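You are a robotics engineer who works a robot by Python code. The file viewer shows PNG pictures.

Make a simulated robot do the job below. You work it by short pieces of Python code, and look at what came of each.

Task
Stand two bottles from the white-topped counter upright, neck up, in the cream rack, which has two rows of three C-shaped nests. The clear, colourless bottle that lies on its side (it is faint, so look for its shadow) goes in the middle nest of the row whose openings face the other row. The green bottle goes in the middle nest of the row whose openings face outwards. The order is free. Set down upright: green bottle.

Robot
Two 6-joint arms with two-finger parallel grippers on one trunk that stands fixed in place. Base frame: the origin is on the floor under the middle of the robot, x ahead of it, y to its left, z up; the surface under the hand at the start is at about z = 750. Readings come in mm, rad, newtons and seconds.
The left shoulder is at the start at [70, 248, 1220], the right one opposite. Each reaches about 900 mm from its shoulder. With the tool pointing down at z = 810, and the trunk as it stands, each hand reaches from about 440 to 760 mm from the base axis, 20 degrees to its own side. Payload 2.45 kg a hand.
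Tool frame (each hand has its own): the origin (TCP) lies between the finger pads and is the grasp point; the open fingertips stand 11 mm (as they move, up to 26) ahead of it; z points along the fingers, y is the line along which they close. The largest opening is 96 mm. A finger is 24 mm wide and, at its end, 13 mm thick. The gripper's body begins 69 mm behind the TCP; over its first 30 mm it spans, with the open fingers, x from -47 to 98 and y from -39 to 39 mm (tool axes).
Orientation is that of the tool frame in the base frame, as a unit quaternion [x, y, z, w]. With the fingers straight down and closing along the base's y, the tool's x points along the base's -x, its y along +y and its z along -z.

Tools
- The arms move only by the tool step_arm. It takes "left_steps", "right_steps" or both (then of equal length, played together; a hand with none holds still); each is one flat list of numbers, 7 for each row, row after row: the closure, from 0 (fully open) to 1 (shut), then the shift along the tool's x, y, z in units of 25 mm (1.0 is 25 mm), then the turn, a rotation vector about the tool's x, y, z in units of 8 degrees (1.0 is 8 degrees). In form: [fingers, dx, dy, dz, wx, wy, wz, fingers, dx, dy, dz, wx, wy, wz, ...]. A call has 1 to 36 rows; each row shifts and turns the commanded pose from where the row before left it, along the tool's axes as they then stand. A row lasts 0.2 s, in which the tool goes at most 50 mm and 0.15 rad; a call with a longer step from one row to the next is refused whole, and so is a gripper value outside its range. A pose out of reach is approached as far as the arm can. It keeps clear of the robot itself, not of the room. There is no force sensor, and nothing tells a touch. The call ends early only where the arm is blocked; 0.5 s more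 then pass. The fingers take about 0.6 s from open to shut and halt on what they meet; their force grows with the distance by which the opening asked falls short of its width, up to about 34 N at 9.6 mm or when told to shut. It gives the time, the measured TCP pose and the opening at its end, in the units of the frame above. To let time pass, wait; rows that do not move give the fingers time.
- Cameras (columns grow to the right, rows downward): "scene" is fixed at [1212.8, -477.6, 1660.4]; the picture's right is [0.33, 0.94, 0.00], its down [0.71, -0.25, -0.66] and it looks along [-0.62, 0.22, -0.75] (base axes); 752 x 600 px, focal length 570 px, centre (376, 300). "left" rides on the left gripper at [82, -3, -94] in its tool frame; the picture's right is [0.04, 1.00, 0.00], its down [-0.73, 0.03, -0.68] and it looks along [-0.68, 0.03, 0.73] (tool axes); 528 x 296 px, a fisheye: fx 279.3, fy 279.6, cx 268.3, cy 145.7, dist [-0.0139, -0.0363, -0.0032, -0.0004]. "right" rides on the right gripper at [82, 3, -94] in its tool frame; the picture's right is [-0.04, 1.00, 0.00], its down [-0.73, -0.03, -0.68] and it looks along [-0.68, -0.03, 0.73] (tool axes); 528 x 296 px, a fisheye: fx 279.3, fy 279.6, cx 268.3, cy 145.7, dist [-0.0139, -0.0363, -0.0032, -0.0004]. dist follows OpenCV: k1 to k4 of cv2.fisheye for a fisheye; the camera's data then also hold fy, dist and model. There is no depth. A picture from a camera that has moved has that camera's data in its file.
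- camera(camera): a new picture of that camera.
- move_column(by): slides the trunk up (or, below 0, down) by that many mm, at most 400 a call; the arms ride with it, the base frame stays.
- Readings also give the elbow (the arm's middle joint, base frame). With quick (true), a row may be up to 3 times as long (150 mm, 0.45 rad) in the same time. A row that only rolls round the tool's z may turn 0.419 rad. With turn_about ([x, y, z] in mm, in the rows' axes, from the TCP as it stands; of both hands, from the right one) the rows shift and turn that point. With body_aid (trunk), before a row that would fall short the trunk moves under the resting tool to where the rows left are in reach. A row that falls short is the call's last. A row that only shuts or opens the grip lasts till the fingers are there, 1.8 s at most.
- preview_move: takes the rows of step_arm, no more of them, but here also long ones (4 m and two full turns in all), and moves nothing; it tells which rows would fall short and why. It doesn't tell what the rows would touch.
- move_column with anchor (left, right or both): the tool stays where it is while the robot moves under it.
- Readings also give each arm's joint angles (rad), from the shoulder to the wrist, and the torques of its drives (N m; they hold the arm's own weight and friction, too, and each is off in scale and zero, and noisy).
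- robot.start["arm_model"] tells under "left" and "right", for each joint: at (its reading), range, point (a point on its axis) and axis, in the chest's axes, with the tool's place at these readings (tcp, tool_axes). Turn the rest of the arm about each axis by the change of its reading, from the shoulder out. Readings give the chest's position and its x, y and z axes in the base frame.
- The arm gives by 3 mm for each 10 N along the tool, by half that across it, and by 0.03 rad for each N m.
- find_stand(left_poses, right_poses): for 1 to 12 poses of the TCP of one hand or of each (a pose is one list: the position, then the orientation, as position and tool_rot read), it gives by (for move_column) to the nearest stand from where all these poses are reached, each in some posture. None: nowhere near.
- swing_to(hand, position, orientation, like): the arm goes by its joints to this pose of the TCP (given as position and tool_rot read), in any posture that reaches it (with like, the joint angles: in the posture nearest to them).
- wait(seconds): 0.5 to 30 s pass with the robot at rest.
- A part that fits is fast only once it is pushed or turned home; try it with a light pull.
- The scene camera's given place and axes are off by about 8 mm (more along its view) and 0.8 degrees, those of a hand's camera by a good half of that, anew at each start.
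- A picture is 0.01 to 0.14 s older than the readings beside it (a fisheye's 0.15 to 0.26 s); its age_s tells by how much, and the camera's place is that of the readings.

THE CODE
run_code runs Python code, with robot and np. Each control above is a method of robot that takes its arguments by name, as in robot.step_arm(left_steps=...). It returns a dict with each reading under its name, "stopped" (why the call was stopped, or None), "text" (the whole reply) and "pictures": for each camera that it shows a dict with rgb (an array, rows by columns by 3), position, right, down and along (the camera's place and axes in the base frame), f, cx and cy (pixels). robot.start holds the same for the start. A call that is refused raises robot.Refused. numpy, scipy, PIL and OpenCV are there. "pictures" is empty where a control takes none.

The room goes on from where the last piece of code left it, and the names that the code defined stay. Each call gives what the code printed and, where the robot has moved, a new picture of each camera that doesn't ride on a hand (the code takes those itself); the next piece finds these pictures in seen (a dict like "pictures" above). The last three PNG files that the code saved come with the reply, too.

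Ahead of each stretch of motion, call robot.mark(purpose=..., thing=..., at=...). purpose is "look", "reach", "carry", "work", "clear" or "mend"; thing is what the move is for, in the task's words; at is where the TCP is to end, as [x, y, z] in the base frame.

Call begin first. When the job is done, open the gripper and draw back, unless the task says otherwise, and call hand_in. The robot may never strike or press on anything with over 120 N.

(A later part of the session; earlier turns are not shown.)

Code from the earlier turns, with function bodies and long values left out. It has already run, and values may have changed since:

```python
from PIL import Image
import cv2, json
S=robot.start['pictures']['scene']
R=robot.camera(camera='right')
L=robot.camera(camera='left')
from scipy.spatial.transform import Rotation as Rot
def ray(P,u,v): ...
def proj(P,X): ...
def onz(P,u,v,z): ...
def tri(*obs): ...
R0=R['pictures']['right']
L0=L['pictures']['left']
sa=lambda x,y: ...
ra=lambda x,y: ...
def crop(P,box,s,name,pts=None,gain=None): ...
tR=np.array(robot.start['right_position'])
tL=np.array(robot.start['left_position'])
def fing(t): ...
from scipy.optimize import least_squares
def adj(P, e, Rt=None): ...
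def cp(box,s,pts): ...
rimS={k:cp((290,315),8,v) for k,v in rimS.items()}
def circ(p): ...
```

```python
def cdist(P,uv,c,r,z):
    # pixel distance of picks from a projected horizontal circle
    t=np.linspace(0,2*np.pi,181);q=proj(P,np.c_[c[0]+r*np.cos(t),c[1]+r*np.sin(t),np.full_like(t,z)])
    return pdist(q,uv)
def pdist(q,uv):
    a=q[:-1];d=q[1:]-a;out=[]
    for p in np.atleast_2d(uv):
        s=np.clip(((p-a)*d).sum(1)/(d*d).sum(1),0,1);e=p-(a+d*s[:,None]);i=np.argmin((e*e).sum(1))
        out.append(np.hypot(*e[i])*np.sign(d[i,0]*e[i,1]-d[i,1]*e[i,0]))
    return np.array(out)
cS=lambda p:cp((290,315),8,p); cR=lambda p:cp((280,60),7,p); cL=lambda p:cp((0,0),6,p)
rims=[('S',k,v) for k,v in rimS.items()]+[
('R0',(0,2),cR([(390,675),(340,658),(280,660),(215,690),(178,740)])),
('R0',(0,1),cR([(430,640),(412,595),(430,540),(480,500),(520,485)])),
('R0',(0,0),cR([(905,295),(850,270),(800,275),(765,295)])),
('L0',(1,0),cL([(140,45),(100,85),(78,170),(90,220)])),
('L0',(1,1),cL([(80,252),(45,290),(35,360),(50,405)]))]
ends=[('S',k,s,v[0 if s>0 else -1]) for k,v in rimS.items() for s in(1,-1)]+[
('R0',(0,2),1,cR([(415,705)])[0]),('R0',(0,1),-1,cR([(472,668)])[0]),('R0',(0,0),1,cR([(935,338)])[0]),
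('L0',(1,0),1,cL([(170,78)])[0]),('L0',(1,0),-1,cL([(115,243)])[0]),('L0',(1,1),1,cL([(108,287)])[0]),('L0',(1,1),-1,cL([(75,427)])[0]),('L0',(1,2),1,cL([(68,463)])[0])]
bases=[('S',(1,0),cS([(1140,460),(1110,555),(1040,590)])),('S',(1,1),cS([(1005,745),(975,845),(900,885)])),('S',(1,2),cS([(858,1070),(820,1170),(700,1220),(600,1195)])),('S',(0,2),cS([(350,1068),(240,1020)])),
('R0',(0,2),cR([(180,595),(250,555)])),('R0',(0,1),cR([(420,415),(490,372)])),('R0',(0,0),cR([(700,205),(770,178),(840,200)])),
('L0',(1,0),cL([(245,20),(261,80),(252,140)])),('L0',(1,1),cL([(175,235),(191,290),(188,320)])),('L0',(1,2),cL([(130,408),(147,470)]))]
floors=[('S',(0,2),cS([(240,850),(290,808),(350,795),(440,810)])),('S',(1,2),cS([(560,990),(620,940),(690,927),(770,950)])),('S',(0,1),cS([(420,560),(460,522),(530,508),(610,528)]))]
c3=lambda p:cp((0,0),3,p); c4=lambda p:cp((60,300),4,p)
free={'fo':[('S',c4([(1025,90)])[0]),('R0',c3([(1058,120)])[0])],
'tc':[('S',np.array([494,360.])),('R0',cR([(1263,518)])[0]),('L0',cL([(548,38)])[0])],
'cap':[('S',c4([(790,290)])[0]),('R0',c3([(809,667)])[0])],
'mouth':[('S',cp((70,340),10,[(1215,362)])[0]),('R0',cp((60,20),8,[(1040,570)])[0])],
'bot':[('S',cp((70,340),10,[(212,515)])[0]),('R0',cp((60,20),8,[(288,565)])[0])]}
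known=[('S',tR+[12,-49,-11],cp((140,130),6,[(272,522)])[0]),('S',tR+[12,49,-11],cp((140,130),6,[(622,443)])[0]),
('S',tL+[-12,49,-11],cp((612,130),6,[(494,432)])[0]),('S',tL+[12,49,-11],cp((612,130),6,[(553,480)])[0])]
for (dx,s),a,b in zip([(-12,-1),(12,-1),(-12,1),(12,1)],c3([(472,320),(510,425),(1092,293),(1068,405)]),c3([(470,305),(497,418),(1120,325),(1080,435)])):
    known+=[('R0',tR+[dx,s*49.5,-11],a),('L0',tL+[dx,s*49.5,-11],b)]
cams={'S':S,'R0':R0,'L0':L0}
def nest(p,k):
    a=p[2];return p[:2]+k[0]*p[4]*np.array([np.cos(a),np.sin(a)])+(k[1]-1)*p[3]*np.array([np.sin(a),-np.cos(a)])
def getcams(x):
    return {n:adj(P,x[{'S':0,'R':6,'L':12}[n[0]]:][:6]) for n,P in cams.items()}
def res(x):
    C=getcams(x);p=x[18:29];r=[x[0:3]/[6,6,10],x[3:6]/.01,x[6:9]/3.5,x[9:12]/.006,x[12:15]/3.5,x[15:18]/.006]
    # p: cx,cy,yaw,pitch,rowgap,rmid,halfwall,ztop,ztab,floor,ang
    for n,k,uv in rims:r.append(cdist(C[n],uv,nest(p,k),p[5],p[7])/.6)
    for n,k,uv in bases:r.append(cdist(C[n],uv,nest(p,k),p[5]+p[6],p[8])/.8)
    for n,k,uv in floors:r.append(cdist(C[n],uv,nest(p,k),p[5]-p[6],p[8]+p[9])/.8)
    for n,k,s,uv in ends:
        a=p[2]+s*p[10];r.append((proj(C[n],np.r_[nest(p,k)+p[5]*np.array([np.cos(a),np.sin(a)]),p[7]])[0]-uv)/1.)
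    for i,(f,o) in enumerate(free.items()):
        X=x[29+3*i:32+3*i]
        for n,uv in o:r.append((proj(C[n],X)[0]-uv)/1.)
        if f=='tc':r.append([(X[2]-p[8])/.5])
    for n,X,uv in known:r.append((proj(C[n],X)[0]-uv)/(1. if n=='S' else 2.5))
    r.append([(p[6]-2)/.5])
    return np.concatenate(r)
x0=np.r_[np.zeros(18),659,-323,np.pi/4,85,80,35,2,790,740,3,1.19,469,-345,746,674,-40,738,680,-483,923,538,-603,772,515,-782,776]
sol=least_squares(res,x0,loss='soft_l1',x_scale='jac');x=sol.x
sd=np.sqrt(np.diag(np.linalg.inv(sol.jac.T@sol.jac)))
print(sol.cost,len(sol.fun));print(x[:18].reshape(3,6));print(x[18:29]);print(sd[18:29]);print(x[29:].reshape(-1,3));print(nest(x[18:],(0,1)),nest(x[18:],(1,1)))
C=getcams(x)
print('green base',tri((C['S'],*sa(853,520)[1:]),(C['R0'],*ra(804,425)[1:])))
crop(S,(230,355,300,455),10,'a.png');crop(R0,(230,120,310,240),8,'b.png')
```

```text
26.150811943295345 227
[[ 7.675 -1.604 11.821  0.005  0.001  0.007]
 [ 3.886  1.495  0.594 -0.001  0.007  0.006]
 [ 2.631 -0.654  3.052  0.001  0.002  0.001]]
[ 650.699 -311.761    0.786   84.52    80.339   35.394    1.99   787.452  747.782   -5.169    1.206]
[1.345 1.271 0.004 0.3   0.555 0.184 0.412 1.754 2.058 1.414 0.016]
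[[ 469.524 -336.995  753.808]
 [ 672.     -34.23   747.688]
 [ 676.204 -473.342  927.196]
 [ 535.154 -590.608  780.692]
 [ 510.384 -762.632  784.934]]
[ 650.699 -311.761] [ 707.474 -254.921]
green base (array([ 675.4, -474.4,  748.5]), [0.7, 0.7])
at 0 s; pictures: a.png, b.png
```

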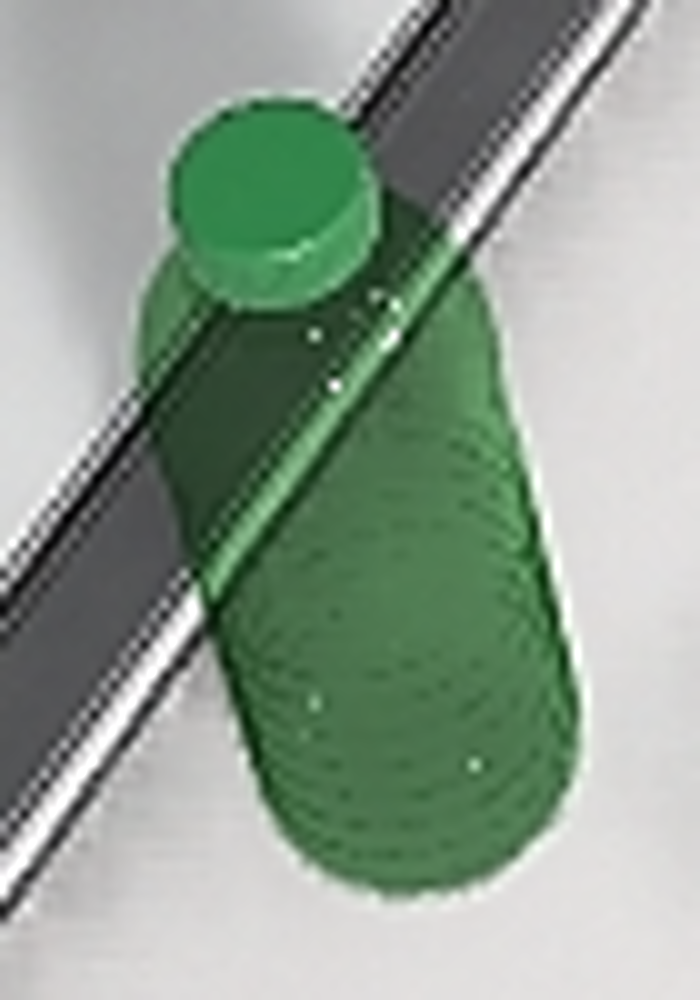

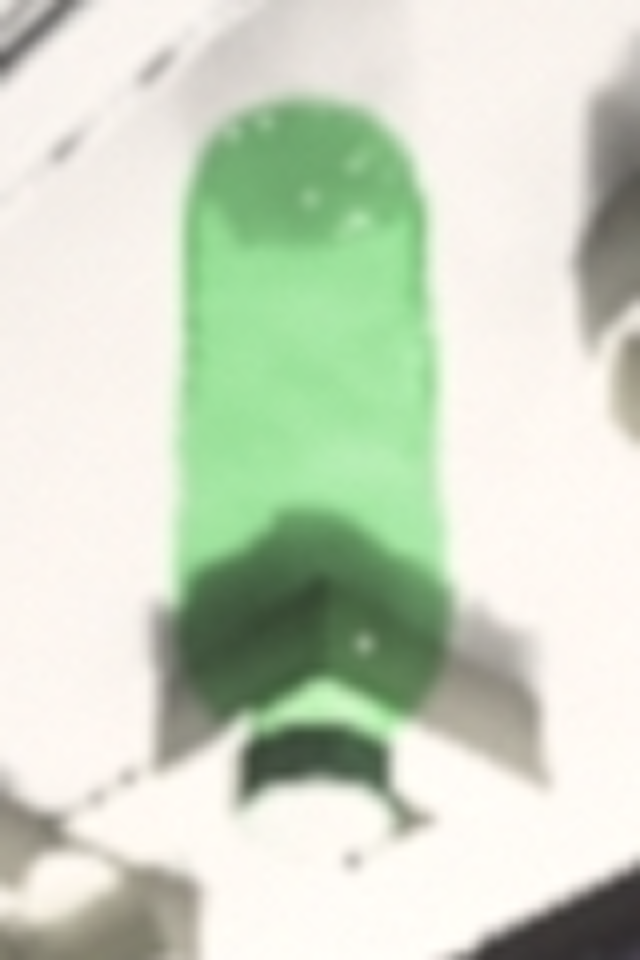

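```python
AM=robot.start['arm_model']['right']
chest=np.array(robot.start['chest position']);CA=np.array(robot.start['chest axes']).T
q0=np.array(AM['at']);rng=np.array(AM['range']);J=[0,1,3,4,5,6]
def fk(q,dz=0,pts=False):
    Rm=np.eye(3);t=np.zeros(3);P=[]
    for i in J:
        a=np.array(AM['axis'][i]);a/=np.linalg.norm(a);p=np.array(AM['point'][i]);Ri=Rot.from_rotvec(a*(q[i]-q0[i])).as_matrix()
        P.append(chest+CA@(Rm@p+t)+[0,0,dz]);t=t+Rm@(p-Ri@p);Rm=Rm@Ri
    X=chest+CA@(Rm@np.array(AM['tcp'])+t)+[0,0,dz];Ro=CA@Rm@np.array(AM['tool_axes']).T
    return (X,Ro,np.array(P)) if pts else (X,Ro)
def ik(X,Rm,qi,dz=0):
    def f(v):
        q=np.zeros(7);q[J]=v;a,b=fk(q,dz);return np.r_[a-X,200*Rot.from_matrix(b@Rm.T).as_rotvec()]
    s=least_squares(f,np.clip(qi[J],rng[J,0]+1e-3,rng[J,1]-1e-3),bounds=(rng[J,0],rng[J,1]));q=np.zeros(7);q[J]=s.x;return q,np.linalg.norm(s.fun)
print(fk(q0))
def tool(yaw,tilt,roll=0):
    # yaw: heading in which the fingers lean; tilt from straight down; roll about tool z
    return (Rot.from_euler('z',yaw,degrees=True)*Rot.from_euler('y',-tilt,degrees=True)*Rot.from_quat([0,1,0,0])*Rot.from_euler('z',roll,degrees=True)).as_matrix()
rs=np.random.default_rng(0)
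def allik(X,Rm,dz=0,n=14):
    out=[]
    for i in range(n):
        q,e=ik(np.array(X,float),Rm,q0 if i==0 else rs.uniform(rng[:,0],rng[:,1]),dz)
        if e<1 and not any(np.abs(q-o).max()<.05 for o in out):out.append(q)
    return out
for name,X,Rm in [('g',[676,-474,880],tool(0,0)),('g20',[676,-474,880],tool(0,20)),('gp',[707,-255,885],tool(20,0)),('gp20',[707,-255,885],tool(20,20)),
 ('c cam neck',[525,-660,783],tool(-98,20)),('c cam bottom',[525,-660,783],tool(-98,30,180)),
 ('cp cam top',[651,-312,860],tool(45,70,180)),('cp cam under',[651,-312,860],tool(45,60))]:
    print(name)
    for q in allik(X,Rm):print('   ',q,fk(q,pts=True)[2][2].round())
def rev(b,a,prof):
    a=np.array(a,float)/np.linalg.norm(a);e1=np.cross(a,[1,.1,.1]);e1/=np.linalg.norm(e1);e2=np.cross(a,e1);t=np.linspace(0,2*np.pi,60)
    return np.vstack([np.array(b)+h*a+r*(np.outer(np.cos(t),e1)+np.outer(np.sin(t),e2)) for h,r in prof])
G=rev([676,-474,748],[0,0,1],[(2,27),(8,28.5),(70,28.5),(135,28.5),(150,23),(165,15),(180,15)])
crop(C['S'],(230,355,300,455),10,'a.png',pts=[(G,(255,0,0))]);crop(C['R0'],(230,120,310,240),8,'b.png',pts=[(G,(255,0,0))])
cb=np.array([510.4,-762.6,782]);cm=np.array([535.2,-590.6,782])
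K=rev(cb,cm-cb,[(1,27),(8,28.5),(70,28.5),(135,28.5),(150,22),(158,12),(174,12)])
crop(C['S'],(70,340,210,420),10,'c.png',gain=(140,220),pts=[(K,(255,0,0))])
```

```text
(array([ 396.205, -469.876, 1053.385]), array([[-1.   , -0.001,  0.003],
       [-0.001,  1.   , -0.   ],
       [-0.003, -0.   , -1.   ]]))
g
    [ 1.729  0.372  0.     0.774 -0.071 -0.946 -0.326] [ 420. -385. 1244.]
g20
    [ 1.907  0.457  0.     1.226  0.017 -0.333 -0.473] [ 398. -415. 1301.]
gp
    [ 1.766  0.01   0.     0.869 -0.003 -0.897 -0.357] [ 444. -253. 1262.]
gp20
    [ 1.908  0.062  0.     1.285  0.376 -0.322 -0.75 ] [ 434. -272. 1314.]
    [ 1.908  0.062  0.     1.284 -2.765  0.322  2.392] [ 434. -272. 1314.]
c cam neck
    [ 1.67   0.661  0.     1.056  2.384  0.54  -1.446] [ 368. -479. 1218.]
    [ 1.67   0.661  0.     1.057 -0.759 -0.54   1.696] [ 368. -479. 1218.]
c cam bottom
    [1.654 0.605 0.    1.106 2.023 0.573 2.081] [ 380. -463. 1214.]
    [ 1.654  0.605  0.     1.106 -1.12  -0.573 -1.06 ] [ 380. -463. 1214.]
cp cam top
    [ 1.675  0.453  0.     1.404  1.796 -1.106  0.259] [ 409. -413. 1223.]
    [ 1.674  0.453  0.     1.404 -1.345  1.106 -2.883] [ 409. -413. 1223.]
cp cam under
    [ 1.76   0.444  0.     1.459 -1.409  0.896  0.307] [ 409. -410. 1252.]
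    [ 1.76   0.444  0.     1.459  1.733 -0.897 -2.834] [ 409. -410. 1253.]
at 0 s; pictures: a.png, b.png, c.png
```

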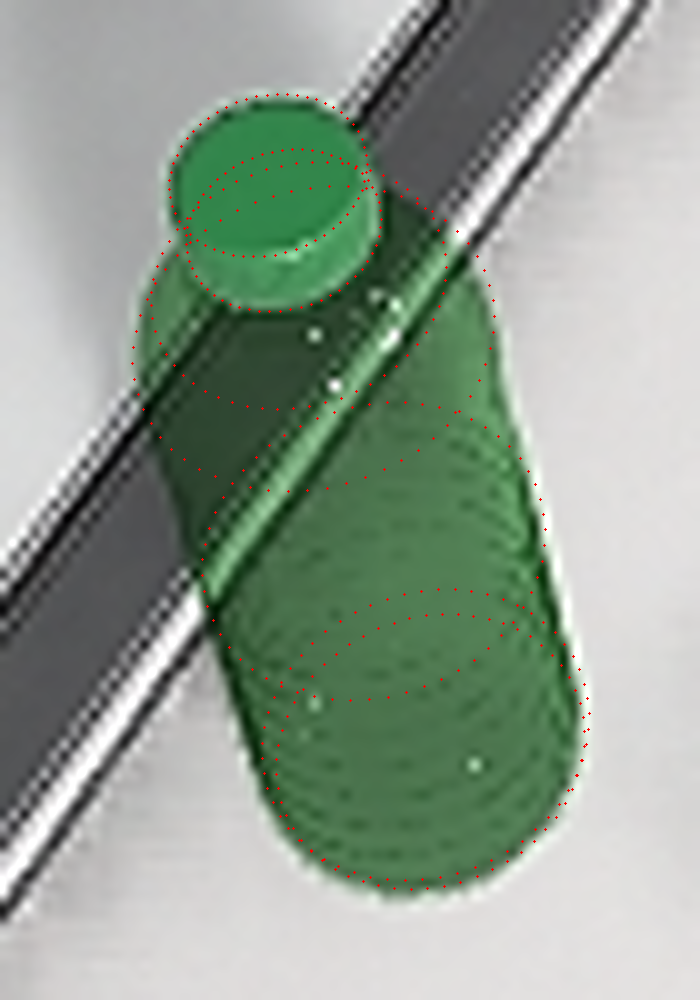

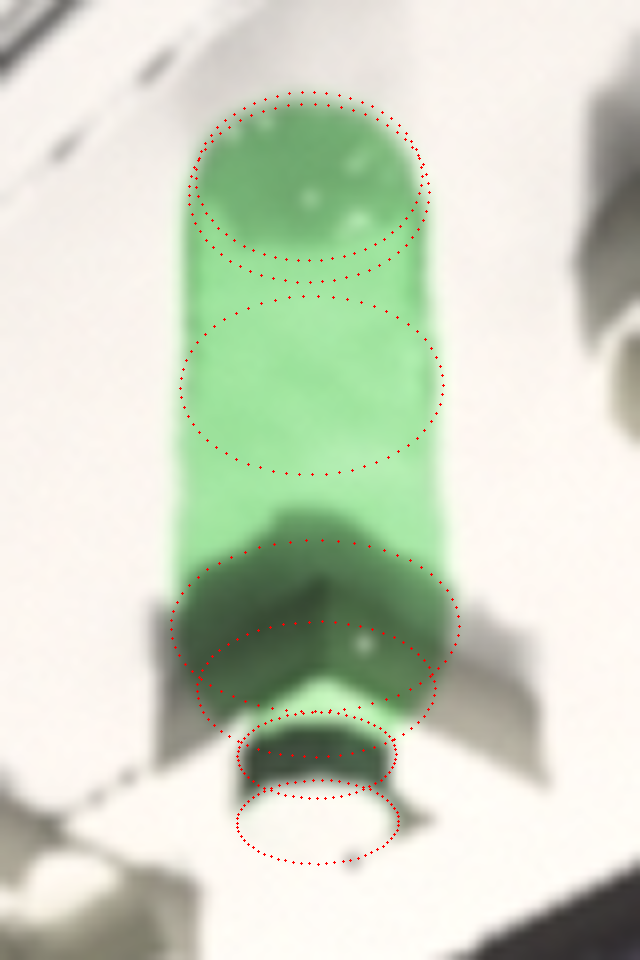

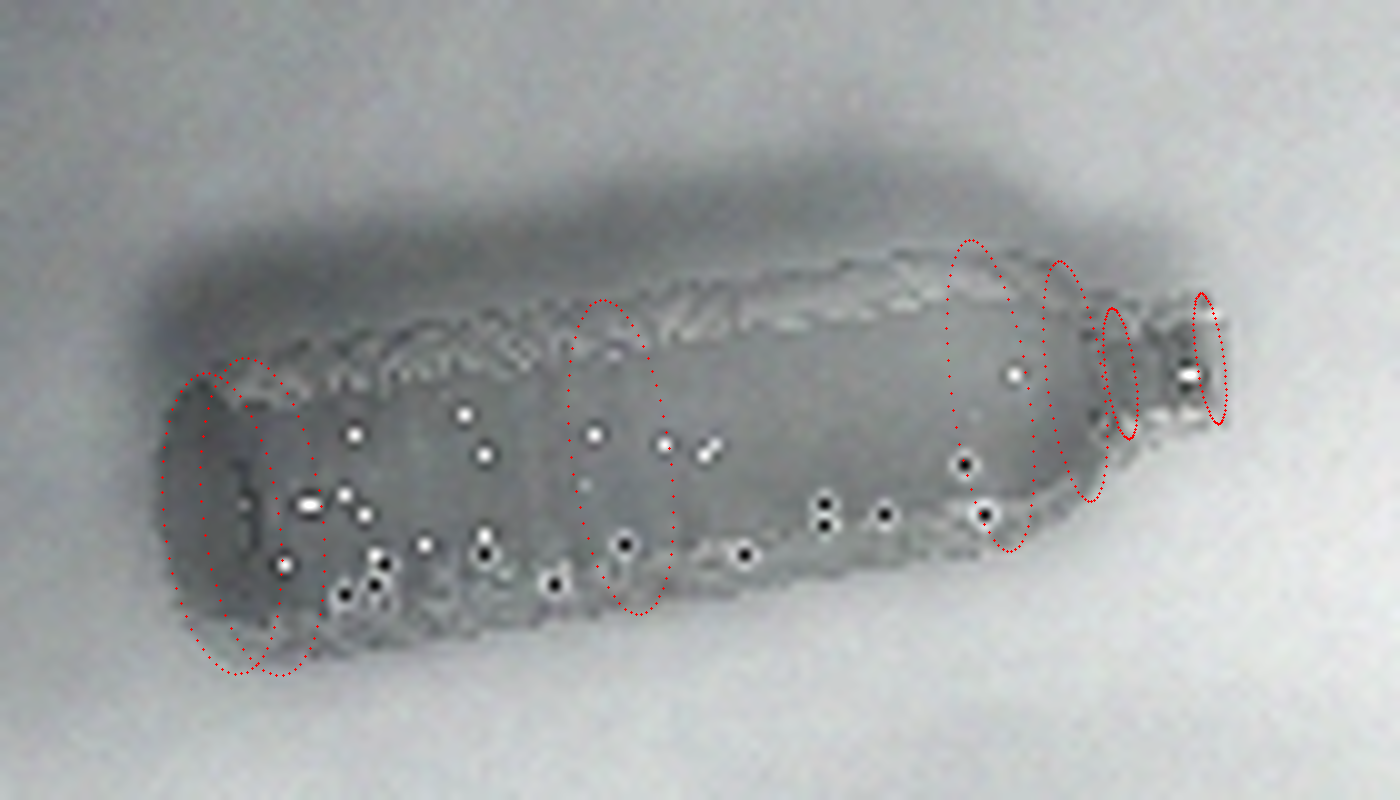

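```python
from scipy.spatial.transform import Slerp
qs=np.array(robot.start['right_joint angles'])
for yaw,tilt in [(-60,15),(-60,20),(-75,15),(-75,20),(-90,15),(-90,20),(-75,25)]:
    q=qs;print(yaw,tilt)
    for X in ([676,-474,980],[676,-474,875],[707,-255,945],[707,-255,878],[707,-255,980]):
        q,e=ik(np.array(X,float),tool(yaw,tilt),q);print('   ',X,q,round(e,1))
def jpath(qa,qb,n=8):
    for s in np.linspace(0,1,n+1):
        X,Rm=fk(qa+(qb-qa)*s);print('   ',X.round(),'z',Rm[:,2].round(2),'x',Rm[:,0].round(2))
qa,_=ik(np.array([530,-640,900.]),tool(-98,20),np.array([1.67,.66,0,1.05,2.38,.54,-1.45]))
qb,_=ik(np.array([651,-312,940.]),tool(50,70,180),np.array([1.675,.453,0,1.4,1.8,-1.1,.26]))
print(qa,qb);jpath(qa,qb)
qc,_=ik(np.array([676,-474,980.]),tool(0,0),np.array([1.73,.37,0,.77,-.07,-.95,-.33]));print(qc);jpath(qs,qc)
```

```text
-60 15
    [676, -474, 980] [ 2.057  0.347  0.     1.172  2.628  0.724 -2.054] 0.0
    [676, -474, 875] [ 1.832  0.33   0.     1.07   2.677  0.598 -2.055] 0.0
    [707, -255, 945] [ 1.954 -0.074  0.     1.117  2.833  0.743 -1.805] 0.0
    [707, -255, 878] [ 1.812 -0.072  0.     1.038  2.794  0.687 -1.763] 0.0
    [707, -255, 980] [ 2.02  -0.075  0.     1.138  2.854  0.785 -1.83 ] 0.0
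-60 20
    [676, -474, 980] [ 2.076  0.331  0.     1.244  2.466  0.652 -1.893] 0.0
    [676, -474, 875] [ 1.849  0.312  0.     1.141  2.474  0.526 -1.851] 0.0
    [707, -255, 945] [ 1.963 -0.104  0.     1.159  2.704  0.702 -1.672] 0.0
    [707, -255, 878] [ 1.82  -0.1    0.     1.079  2.647  0.651 -1.612] 0.0
    [707, -255, 980] [ 2.03  -0.106  0.     1.182  2.735  0.74  -1.709] 0.0
-75 15
    [676, -474, 980] [ 2.024  0.325  0.     1.103  2.638  0.82  -1.804] 0.0
    [676, -474, 875] [ 1.8    0.309  0.     0.995  2.685  0.702 -1.8  ] 0.0
    [707, -255, 945] [ 1.917 -0.081  0.     1.028  2.837  0.862 -1.559] 0.0
    [707, -255, 878] [ 1.774 -0.078  0.     0.942  2.805  0.811 -1.525] 0.0
    [707, -255, 980] [ 1.982 -0.082  0.     1.05   2.854  0.902 -1.581] 0.0
-75 20
    [676, -474, 980] [ 2.035  0.301  0.     1.156  2.505  0.776 -1.671] 0.0
    [676, -474, 875] [ 1.81   0.285  0.     1.047  2.524  0.66  -1.639] 0.0
    [707, -255, 945] [ 1.916 -0.111  0.     1.044  2.73   0.857 -1.457] 0.0
    [707, -255, 878] [ 1.771 -0.107  0.     0.956  2.688  0.811 -1.412] 0.0
    [707, -255, 980] [ 1.982 -0.113  0.     1.068  2.753  0.893 -1.485] 0.0
-90 15
    [676, -474, 980] [ 1.983  0.308  0.     1.015  2.67   0.929 -1.577] 0.0
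    [676, -474, 875] [ 1.758  0.293  0.     0.897  2.72   0.822 -1.576] 0.0
    [707, -255, 945] [ 1.872 -0.081  0.     0.923  2.856  0.988 -1.332] 0.0
    [707, -255, 878] [ 1.727 -0.078  0.     0.827  2.832  0.944 -1.306] 0.0
    [707, -255, 980] [ 1.939 -0.083  0.     0.951  2.862  1.023 -1.343] 1.4
-90 20
    [676, -474, 980] [ 1.984  0.28   0.     1.044  2.564  0.916 -1.477] 0.0
    [676, -474, 875] [ 1.759  0.266  0.     0.923  2.597  0.812 -1.458] 0.0
    [707, -255, 945] [ 1.857 -0.109  0.     0.905  2.768  1.02  -1.258] 0.0
    [707, -255, 878] [ 1.709 -0.105  0.     0.802  2.738  0.983 -1.228] 0.0
    [707, -255, 980] [ 1.924 -0.11   0.     0.933  2.784  1.055 -1.28 ] 0.0
-75 25
    [676, -474, 980] [ 2.04   0.276  0.     1.203  2.364  0.749 -1.529] 0.0
    [676, -474, 875] [ 1.814  0.26   0.     1.09   2.355  0.64  -1.467] 0.0
    [707, -255, 945] [ 1.91  -0.141  0.     1.055  2.624  0.863 -1.355] 0.0
    [707, -255, 878] [ 1.763 -0.135  0.     0.962  2.574  0.826 -1.303] 0.0
    [707, -255, 980] [ 1.978 -0.143  0.     1.081  2.652  0.896 -1.389] 0.0
[ 2.041  0.725  0.     1.316  2.097  0.71  -1.276] [ 1.886  0.521  0.     1.51   1.59  -1.03   0.352]
    [ 530. -640.  900.] z [-0.05 -0.34 -0.94] x [ 0.13  0.93 -0.34]
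    [ 571. -622.  891.] z [ 0.15 -0.32 -0.94] x [ 0.24  0.93 -0.28]
    [ 609. -595.  886.] z [ 0.33 -0.25 -0.91] x [ 0.31  0.94 -0.15]
    [ 640. -558.  885.] z [ 0.48 -0.14 -0.86] x [0.34 0.94 0.03]
    [ 663. -513.  888.] z [ 0.6   0.01 -0.8 ] x [0.32 0.91 0.25]
    [ 676. -463.  895.] z [ 0.68  0.19 -0.71] x [0.28 0.83 0.48]
    [ 679. -410.  906.] z [ 0.7   0.37 -0.61] x [0.23 0.69 0.68]
    [ 670. -359.  921.] z [ 0.67  0.56 -0.49] x [0.2  0.5  0.85]
    [ 651. -312.  940.] z [ 0.6   0.72 -0.34] x [0.22 0.26 0.94]
[ 1.948  0.388  0.     0.89  -0.162 -1.038 -0.279]
    [ 396. -470. 1053.] z [ 0. -0. -1.] x [-1. -0. -0.]
    [ 486. -535. 1059.] z [ 0.28 -0.18 -0.94] x [-0.92  0.22 -0.32]
    [ 567. -582. 1084.] z [ 0.52 -0.29 -0.8 ] x [-0.76  0.27 -0.59]
    [ 637. -594. 1110.] z [ 0.7  -0.27 -0.66] x [-0.62  0.22 -0.75]
    [ 691. -574. 1120.] z [ 0.8  -0.13 -0.59] x [-0.57  0.16 -0.8 ]
    [ 722. -535. 1103.] z [ 0.76  0.05 -0.64] x [-0.64  0.1  -0.76]
    [ 726. -497. 1063.] z [ 0.6   0.17 -0.78] x [-0.8   0.03 -0.6 ]
    [ 707. -476. 1016.] z [ 0.32  0.16 -0.93] x [-0.94 -0.03 -0.33]
    [ 676. -474.  980.] z [-0. -0. -1.] x [-1.  0. -0.]
at 0 s; pictures: none, as the robot has not moved
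```

```python
from scipy.interpolate import PchipInterpolator
cmd={'p':tR.copy(),'R':Rot.from_quat(robot.start['right_tool_rot']).as_matrix(),'g':0.}
def rows_from(poses,start=None):
    p,Rm=(cmd['p'],cmd['R']) if start is None else start;out=[]
    for P,Q,g in poses:
        out+=[float(g)]+list(Rm.T@(P-p)/25)+list(np.degrees(Rot.from_matrix(Rm.T@Q).as_rotvec())/8);p,Rm=P,Q
    return [float(v) for v in out]
def sample(fn,vmax=40,wmax=.12,ramp=3):
    # fn(s)->(p,R,g), s in 0..1: rows at even pace with soft start and end
    ss=np.linspace(0,1,301);T=[fn(s) for s in ss]
    d=np.array([max(np.linalg.norm(b[0]-a[0])/vmax,Rot.from_matrix(a[1].T@b[1]).magnitude()/wmax)+1e-9 for a,b in zip(T[:-1],T[1:])]);c=np.r_[0,np.cumsum(d)]
    n=2
    while True:
        w=np.minimum(1,np.minimum(np.arange(n)+1,n-np.arange(n))/(ramp+.0))
        if w.sum()>=c[-1]:break
        n+=1
    return [fn(s) for s in np.interp(np.cumsum(w)/w.sum()*c[-1],c,ss)]
def bez(pts,s):
    p=np.array(pts,float)
    while len(p)>1:p=p[:-1]*(1-s)+p[1:]*s
    return p[0]
def curve(pts,R1=None,g=None,rs=(0,1),gs=(0,1),**k):
    R1=cmd['R'] if R1 is None else R1;g=cmd['g'] if g is None else g
    sl=Slerp([0,1],Rot.from_matrix([cmd['R'],R1]));P=[cmd['p']]+list(pts);g0=cmd['g']
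    u=lambda s,r:float(np.clip((s-r[0])/(r[1]-r[0]),0,1))
    return sample(lambda s:(bez(P,s),sl(u(s,rs)).as_matrix(),g0+(g-g0)*u(s,gs)),**k)
def show(r):
    e=Rot.from_matrix(Rot.from_quat(r['right_tool_rot']).as_matrix()@cmd['R'].T).as_rotvec()
    print('t',r['time_s'],'stopped',r['stopped'],'pos',r['right_position'],'cmd',cmd['p'].round(1),'rot err deg',np.degrees(e).round(2),'width',r['right_width'],'q',r['right_joint angles'],'tq',r['right_joint torques'],'chest',r['chest position'])
def go(poses):
    global last
    last=robot.step_arm(right_steps=rows_from(poses));cmd['p'],cmd['R'],cmd['g']=poses[-1];show(last);return last
def pv(poses):
    r=robot.preview_move(right_steps=rows_from(poses));print(len(poses),'rows:',r['text']);return r
def snap(n):
    cams[n]=robot.camera(camera='right' if n[0]=='R' else 'scene')['pictures']['right' if n[0]=='R' else 'scene'];C[n]=getcams(x)[n];return C[n]
RG=tool(-60,20);gG=np.array([676,-474,873.]);pre=gG-90*RG[:,2]
P=curve([[560,-455,1045],pre+[-20,5,35],pre],RG)
r=pv(P)
```

```text
12 rows: every row is in reach
at 0 s; pictures: scene
```

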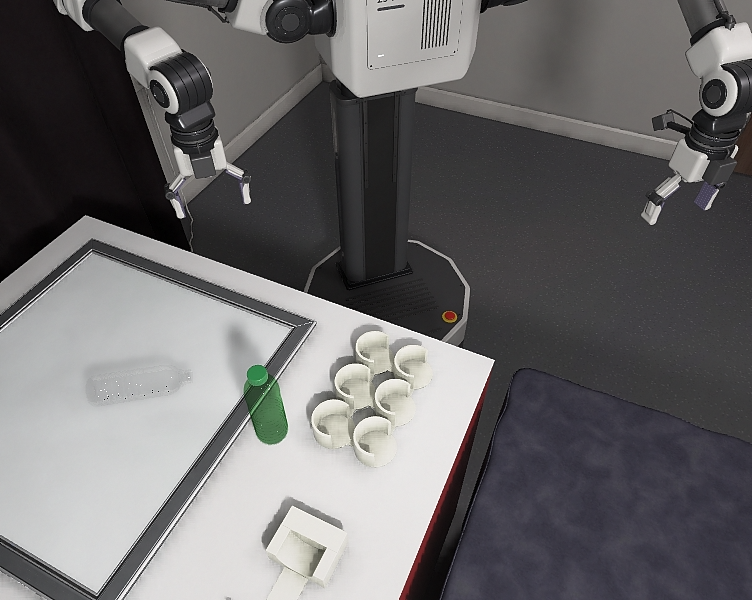

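```python
robot.mark(purpose='reach',thing='green bottle',at=list(map(float,gG)))
go(P)
snap('R1');snap('S1')
G=rev([676,-474,748],[0,0,1],[(2,26),(8,27.5),(70,27.5),(135,27.5),(150,22),(165,14.5),(180,14.5)])
def tips(r,w=None):
    Rm=Rot.from_quat(r['right_tool_rot']).as_matrix();w=49 if w is None else w
    return np.array([np.array(r['right_position'])+Rm@[dx,s*w,11] for s in(-1,1) for dx in(-12,12)])
crop(C['R1'],(0,0,528,296),3,'a.png',pts=[(G,(255,0,0)),(K,(0,0,255)),(tips(last),(255,255,0))])
crop(C['S1'],(190,270,330,460),6,'b.png',pts=[(tips(last),(255,0,0))])
r1=last
```

```text
t 3.0 stopped None pos [659.9, -447.7, 959.3] cmd [ 660.6 -447.3  957.6] rot err deg [ 0.24 -0.11 -0.28] width 95.7 q [2.098, 0.302, 0.0, 1.386, 2.36, 0.565, -1.728] tq [25.51, -4.86, 0.37, -4.5, -0.21, -0.19, -0.05] chest [5.0, -0.6, 1220.8]
at 3 s; pictures: scene, a.png, b.png
```

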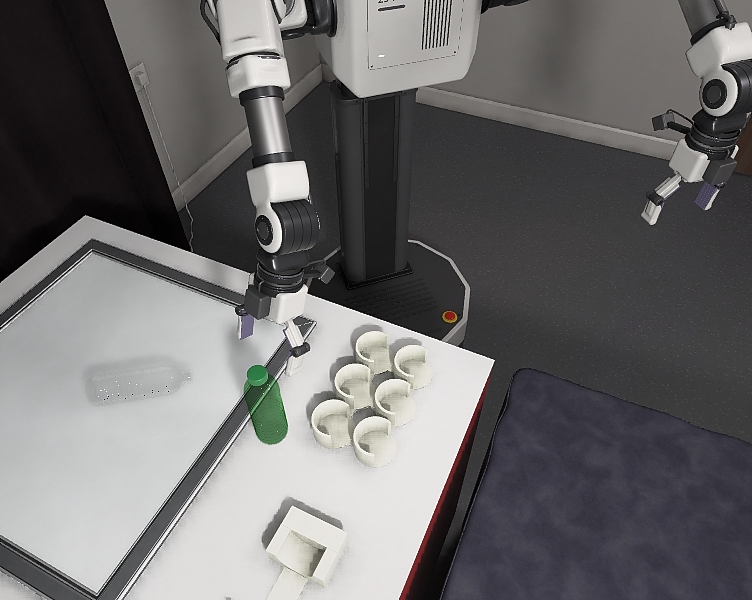

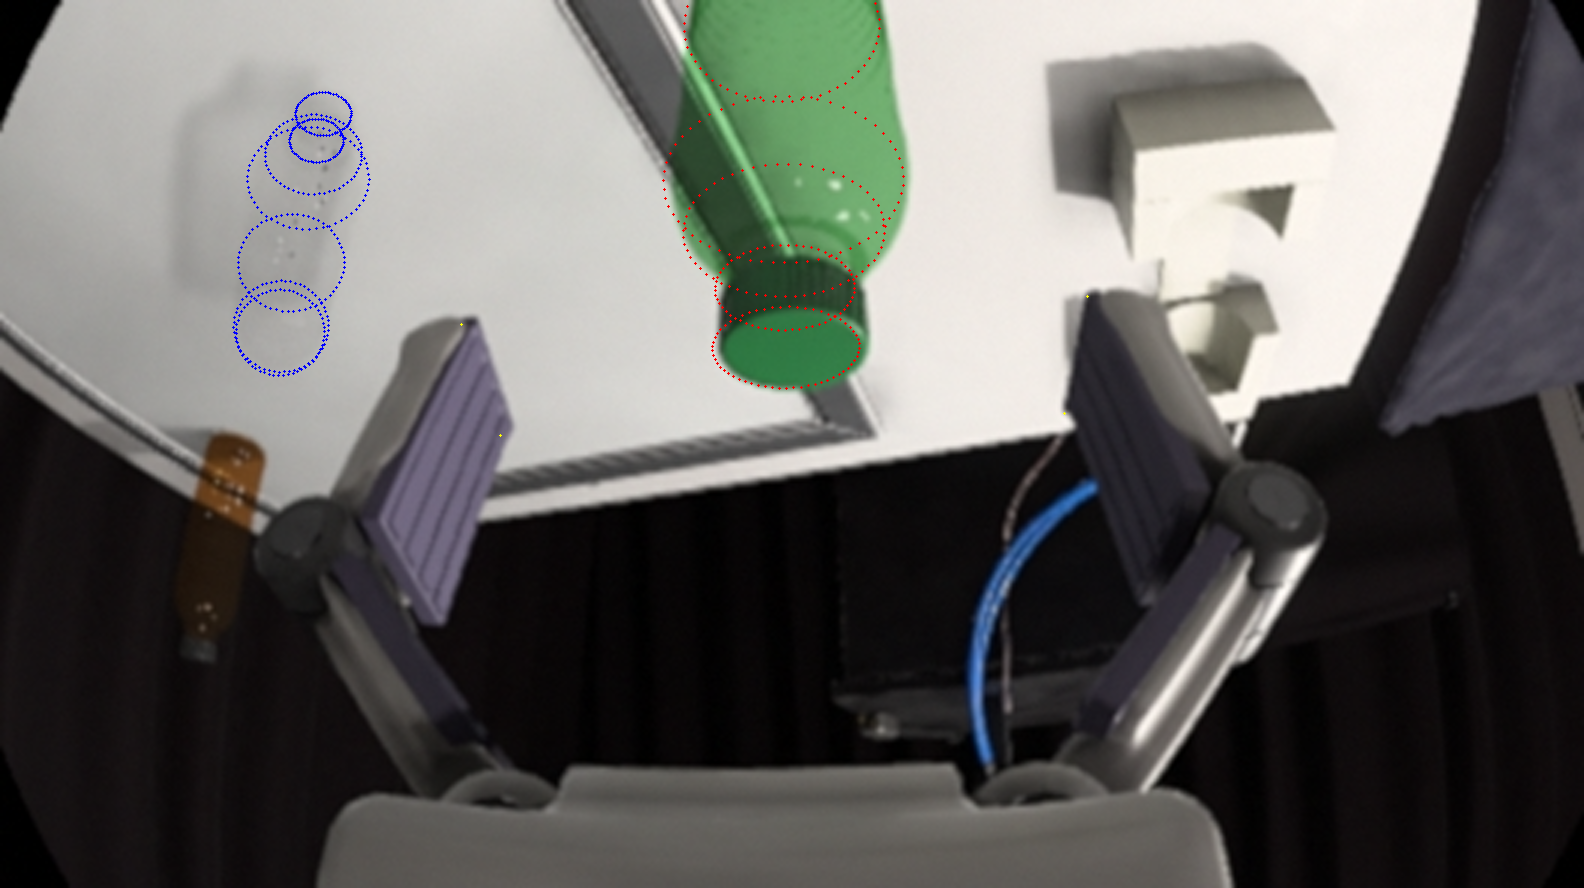

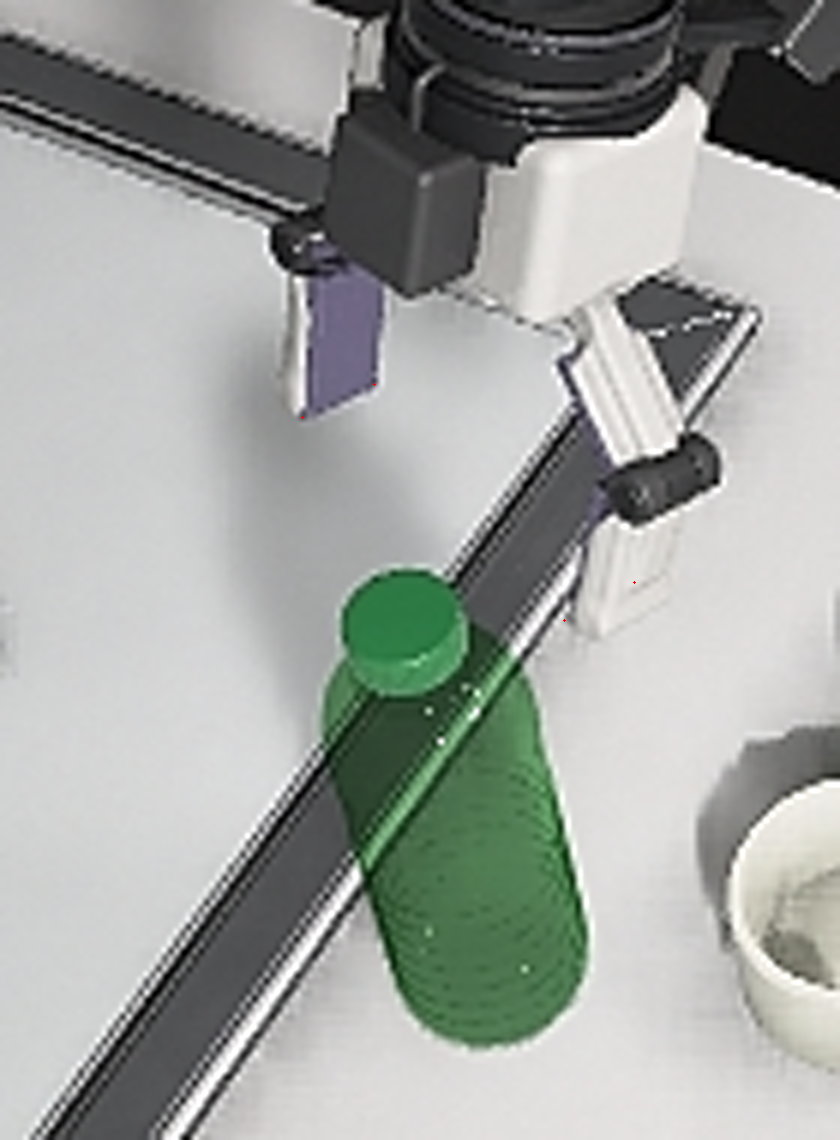

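```python
gG=np.array([676.5,-473.7,872.])
P=curve([gG],g=0.1,vmax=28)
P+=[(gG,RG,0.52)]*3
go(P)
snap('R2');snap('S2');r2=last
crop(C['R2'],(0,0,528,296),3,'a.png',pts=[(G,(255,0,0))])
crop(C['S2'],(200,300,340,460),6,'b.png',pts=[(G,(255,0,0))])
```

```text
t 5.5 stopped None pos [676.1, -476.3, 872.9] cmd [ 676.5 -473.7  872. ] rot err deg [ 0.08 -0.25  0.09] width 51.4 q [1.862, 0.321, 0.0, 1.171, 2.443, 0.506, -1.827] tq [24.65, -3.02, 0.32, -3.04, -0.17, -0.1, -0.06] chest [4.7, -0.2, 1220.8]
at 6 s; pictures: scene, a.png, b.png
```

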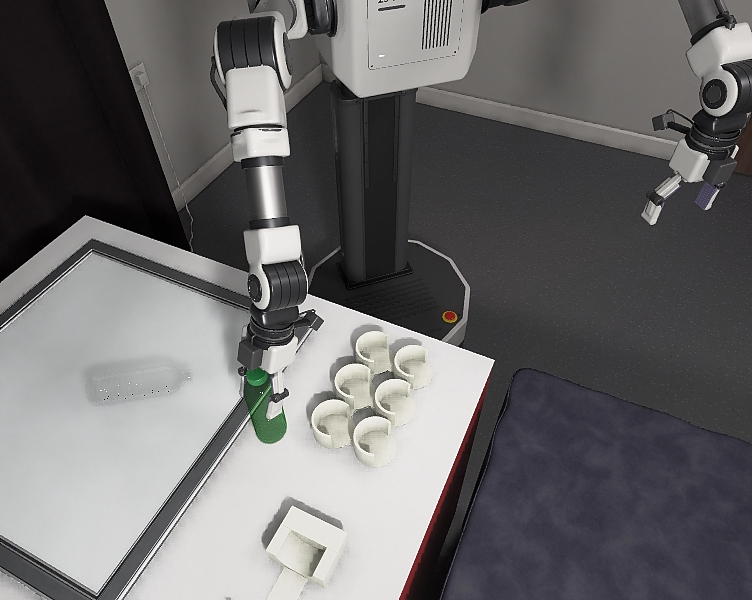

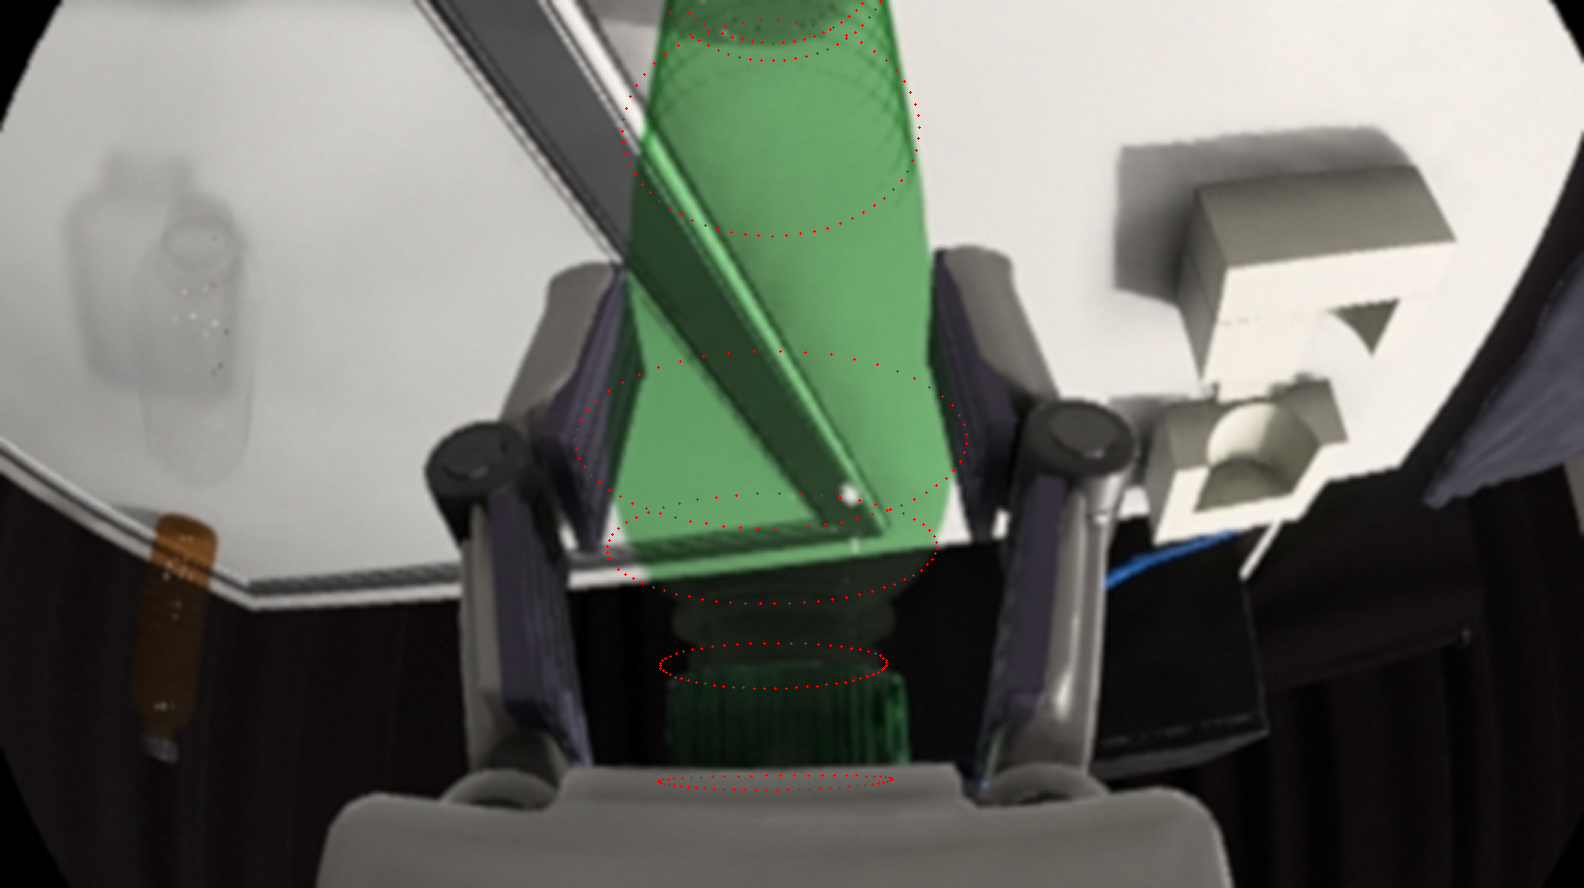

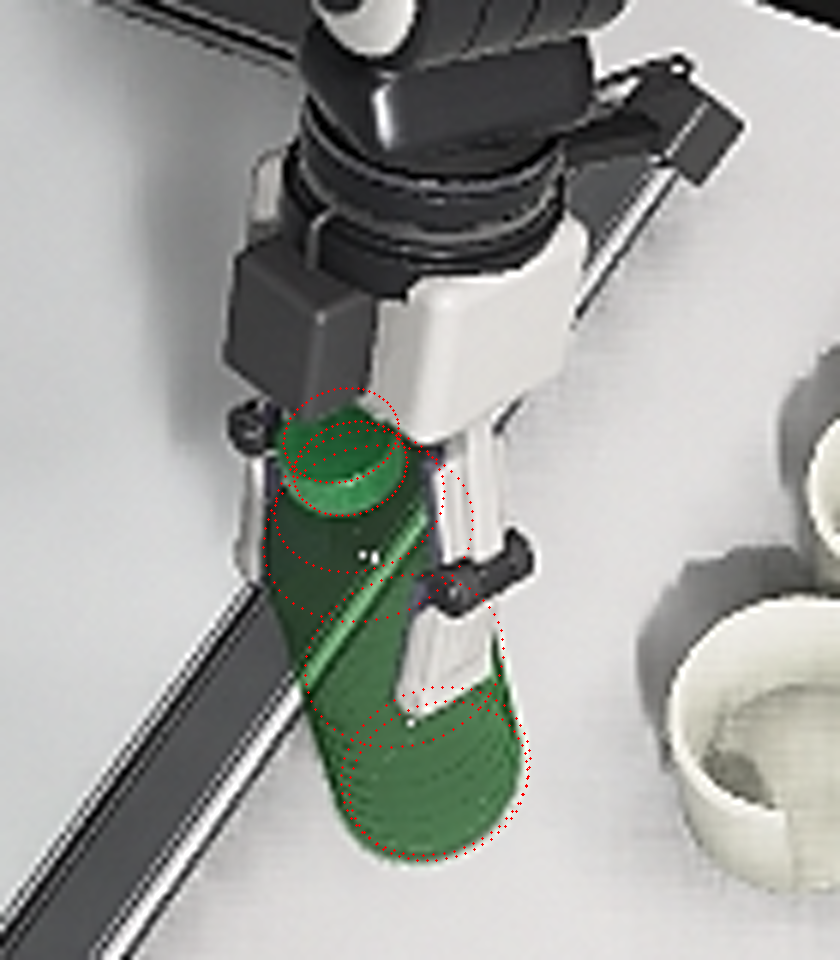

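```python
A2=nest(x[18:],(0,1));B2=nest(x[18:],(1,1))
def pose(r):return np.array(r['right_position']),Rot.from_quat(r['right_tool_rot']).as_matrix()
p2,Q2=pose(r2)
gb_t=Q2.T@(np.array([676.5,-474.5,748])-p2);ga_t=Q2.T@[0,0,1.]
hov=np.r_[B2,803]-RG@gb_t
P=curve([gG+[0,0,75],gG+[0,5,115],hov+[-4,-30,45],hov],vmax=35)
print([ (p+RG@gb_t).round().tolist() for p,_,_ in P])
r=robot.preview_move(right_steps=rows_from(P));print(r['text'])
assert 'every row' in r['text']
robot.mark(purpose='carry',thing='green bottle',at=list(map(float,hov-[0,0,52])))
go(P);r3=last
snap('R3');snap('S3')
p3,Q3=pose(r3)
gprof=[(2,24.5),(8,26),(70,26),(135,26),(150,22),(166,14.5),(181,14.5)]
G=rev(p3+Q3@gb_t,Q3@ga_t,gprof);print(p3+Q3@gb_t,Q3@ga_t)
def rackpts(p):
    t=p[2]+np.linspace(p[10],2*np.pi-p[10],40)
    return np.vstack([np.c_[nest(p,(i,j))+p[5]*np.c_[np.cos(t),np.sin(t)],np.full(40,p[7])] for i in(0,1) for j in range(3)])
RK=rackpts(x[18:])
crop(C['R3'],(0,0,528,296),3,'a.png',pts=[(G,(255,0,0)),(RK,(0,0,255))])
crop(C['S3'],(300,270,460,480),6,'b.png',pts=[(G,(255,0,0)),(RK,(0,0,255))])
```

```text
[[676.0, -472.0, 758.0], [677.0, -471.0, 779.0], [678.0, -460.0, 809.0], [681.0, -436.0, 830.0], [686.0, -405.0, 838.0], [690.0, -374.0, 840.0], [695.0, -342.0, 838.0], [700.0, -311.0, 832.0], [704.0, -280.0, 822.0], [706.0, -262.0, 811.0], [707.0, -255.0, 803.0]]
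every row is in reach
t 8.9 stopped None pos [706.4, -257.6, 930.6] cmd [ 707.6 -256.5  927.9] rot err deg [ 0.04 -0.1   0.07] width 51.4 q [1.955, -0.099, 0.0, 1.192, 2.676, 0.66, -1.642] tq [28.72, 0.42, -0.01, -4.29, -0.51, -0.21, 0.03] chest [5.7, -0.5, 1219.4]
[ 706.465 -255.89   805.698] [0.003 0.001 1.   ]
at 9 s; pictures: scene, a.png, b.png
```

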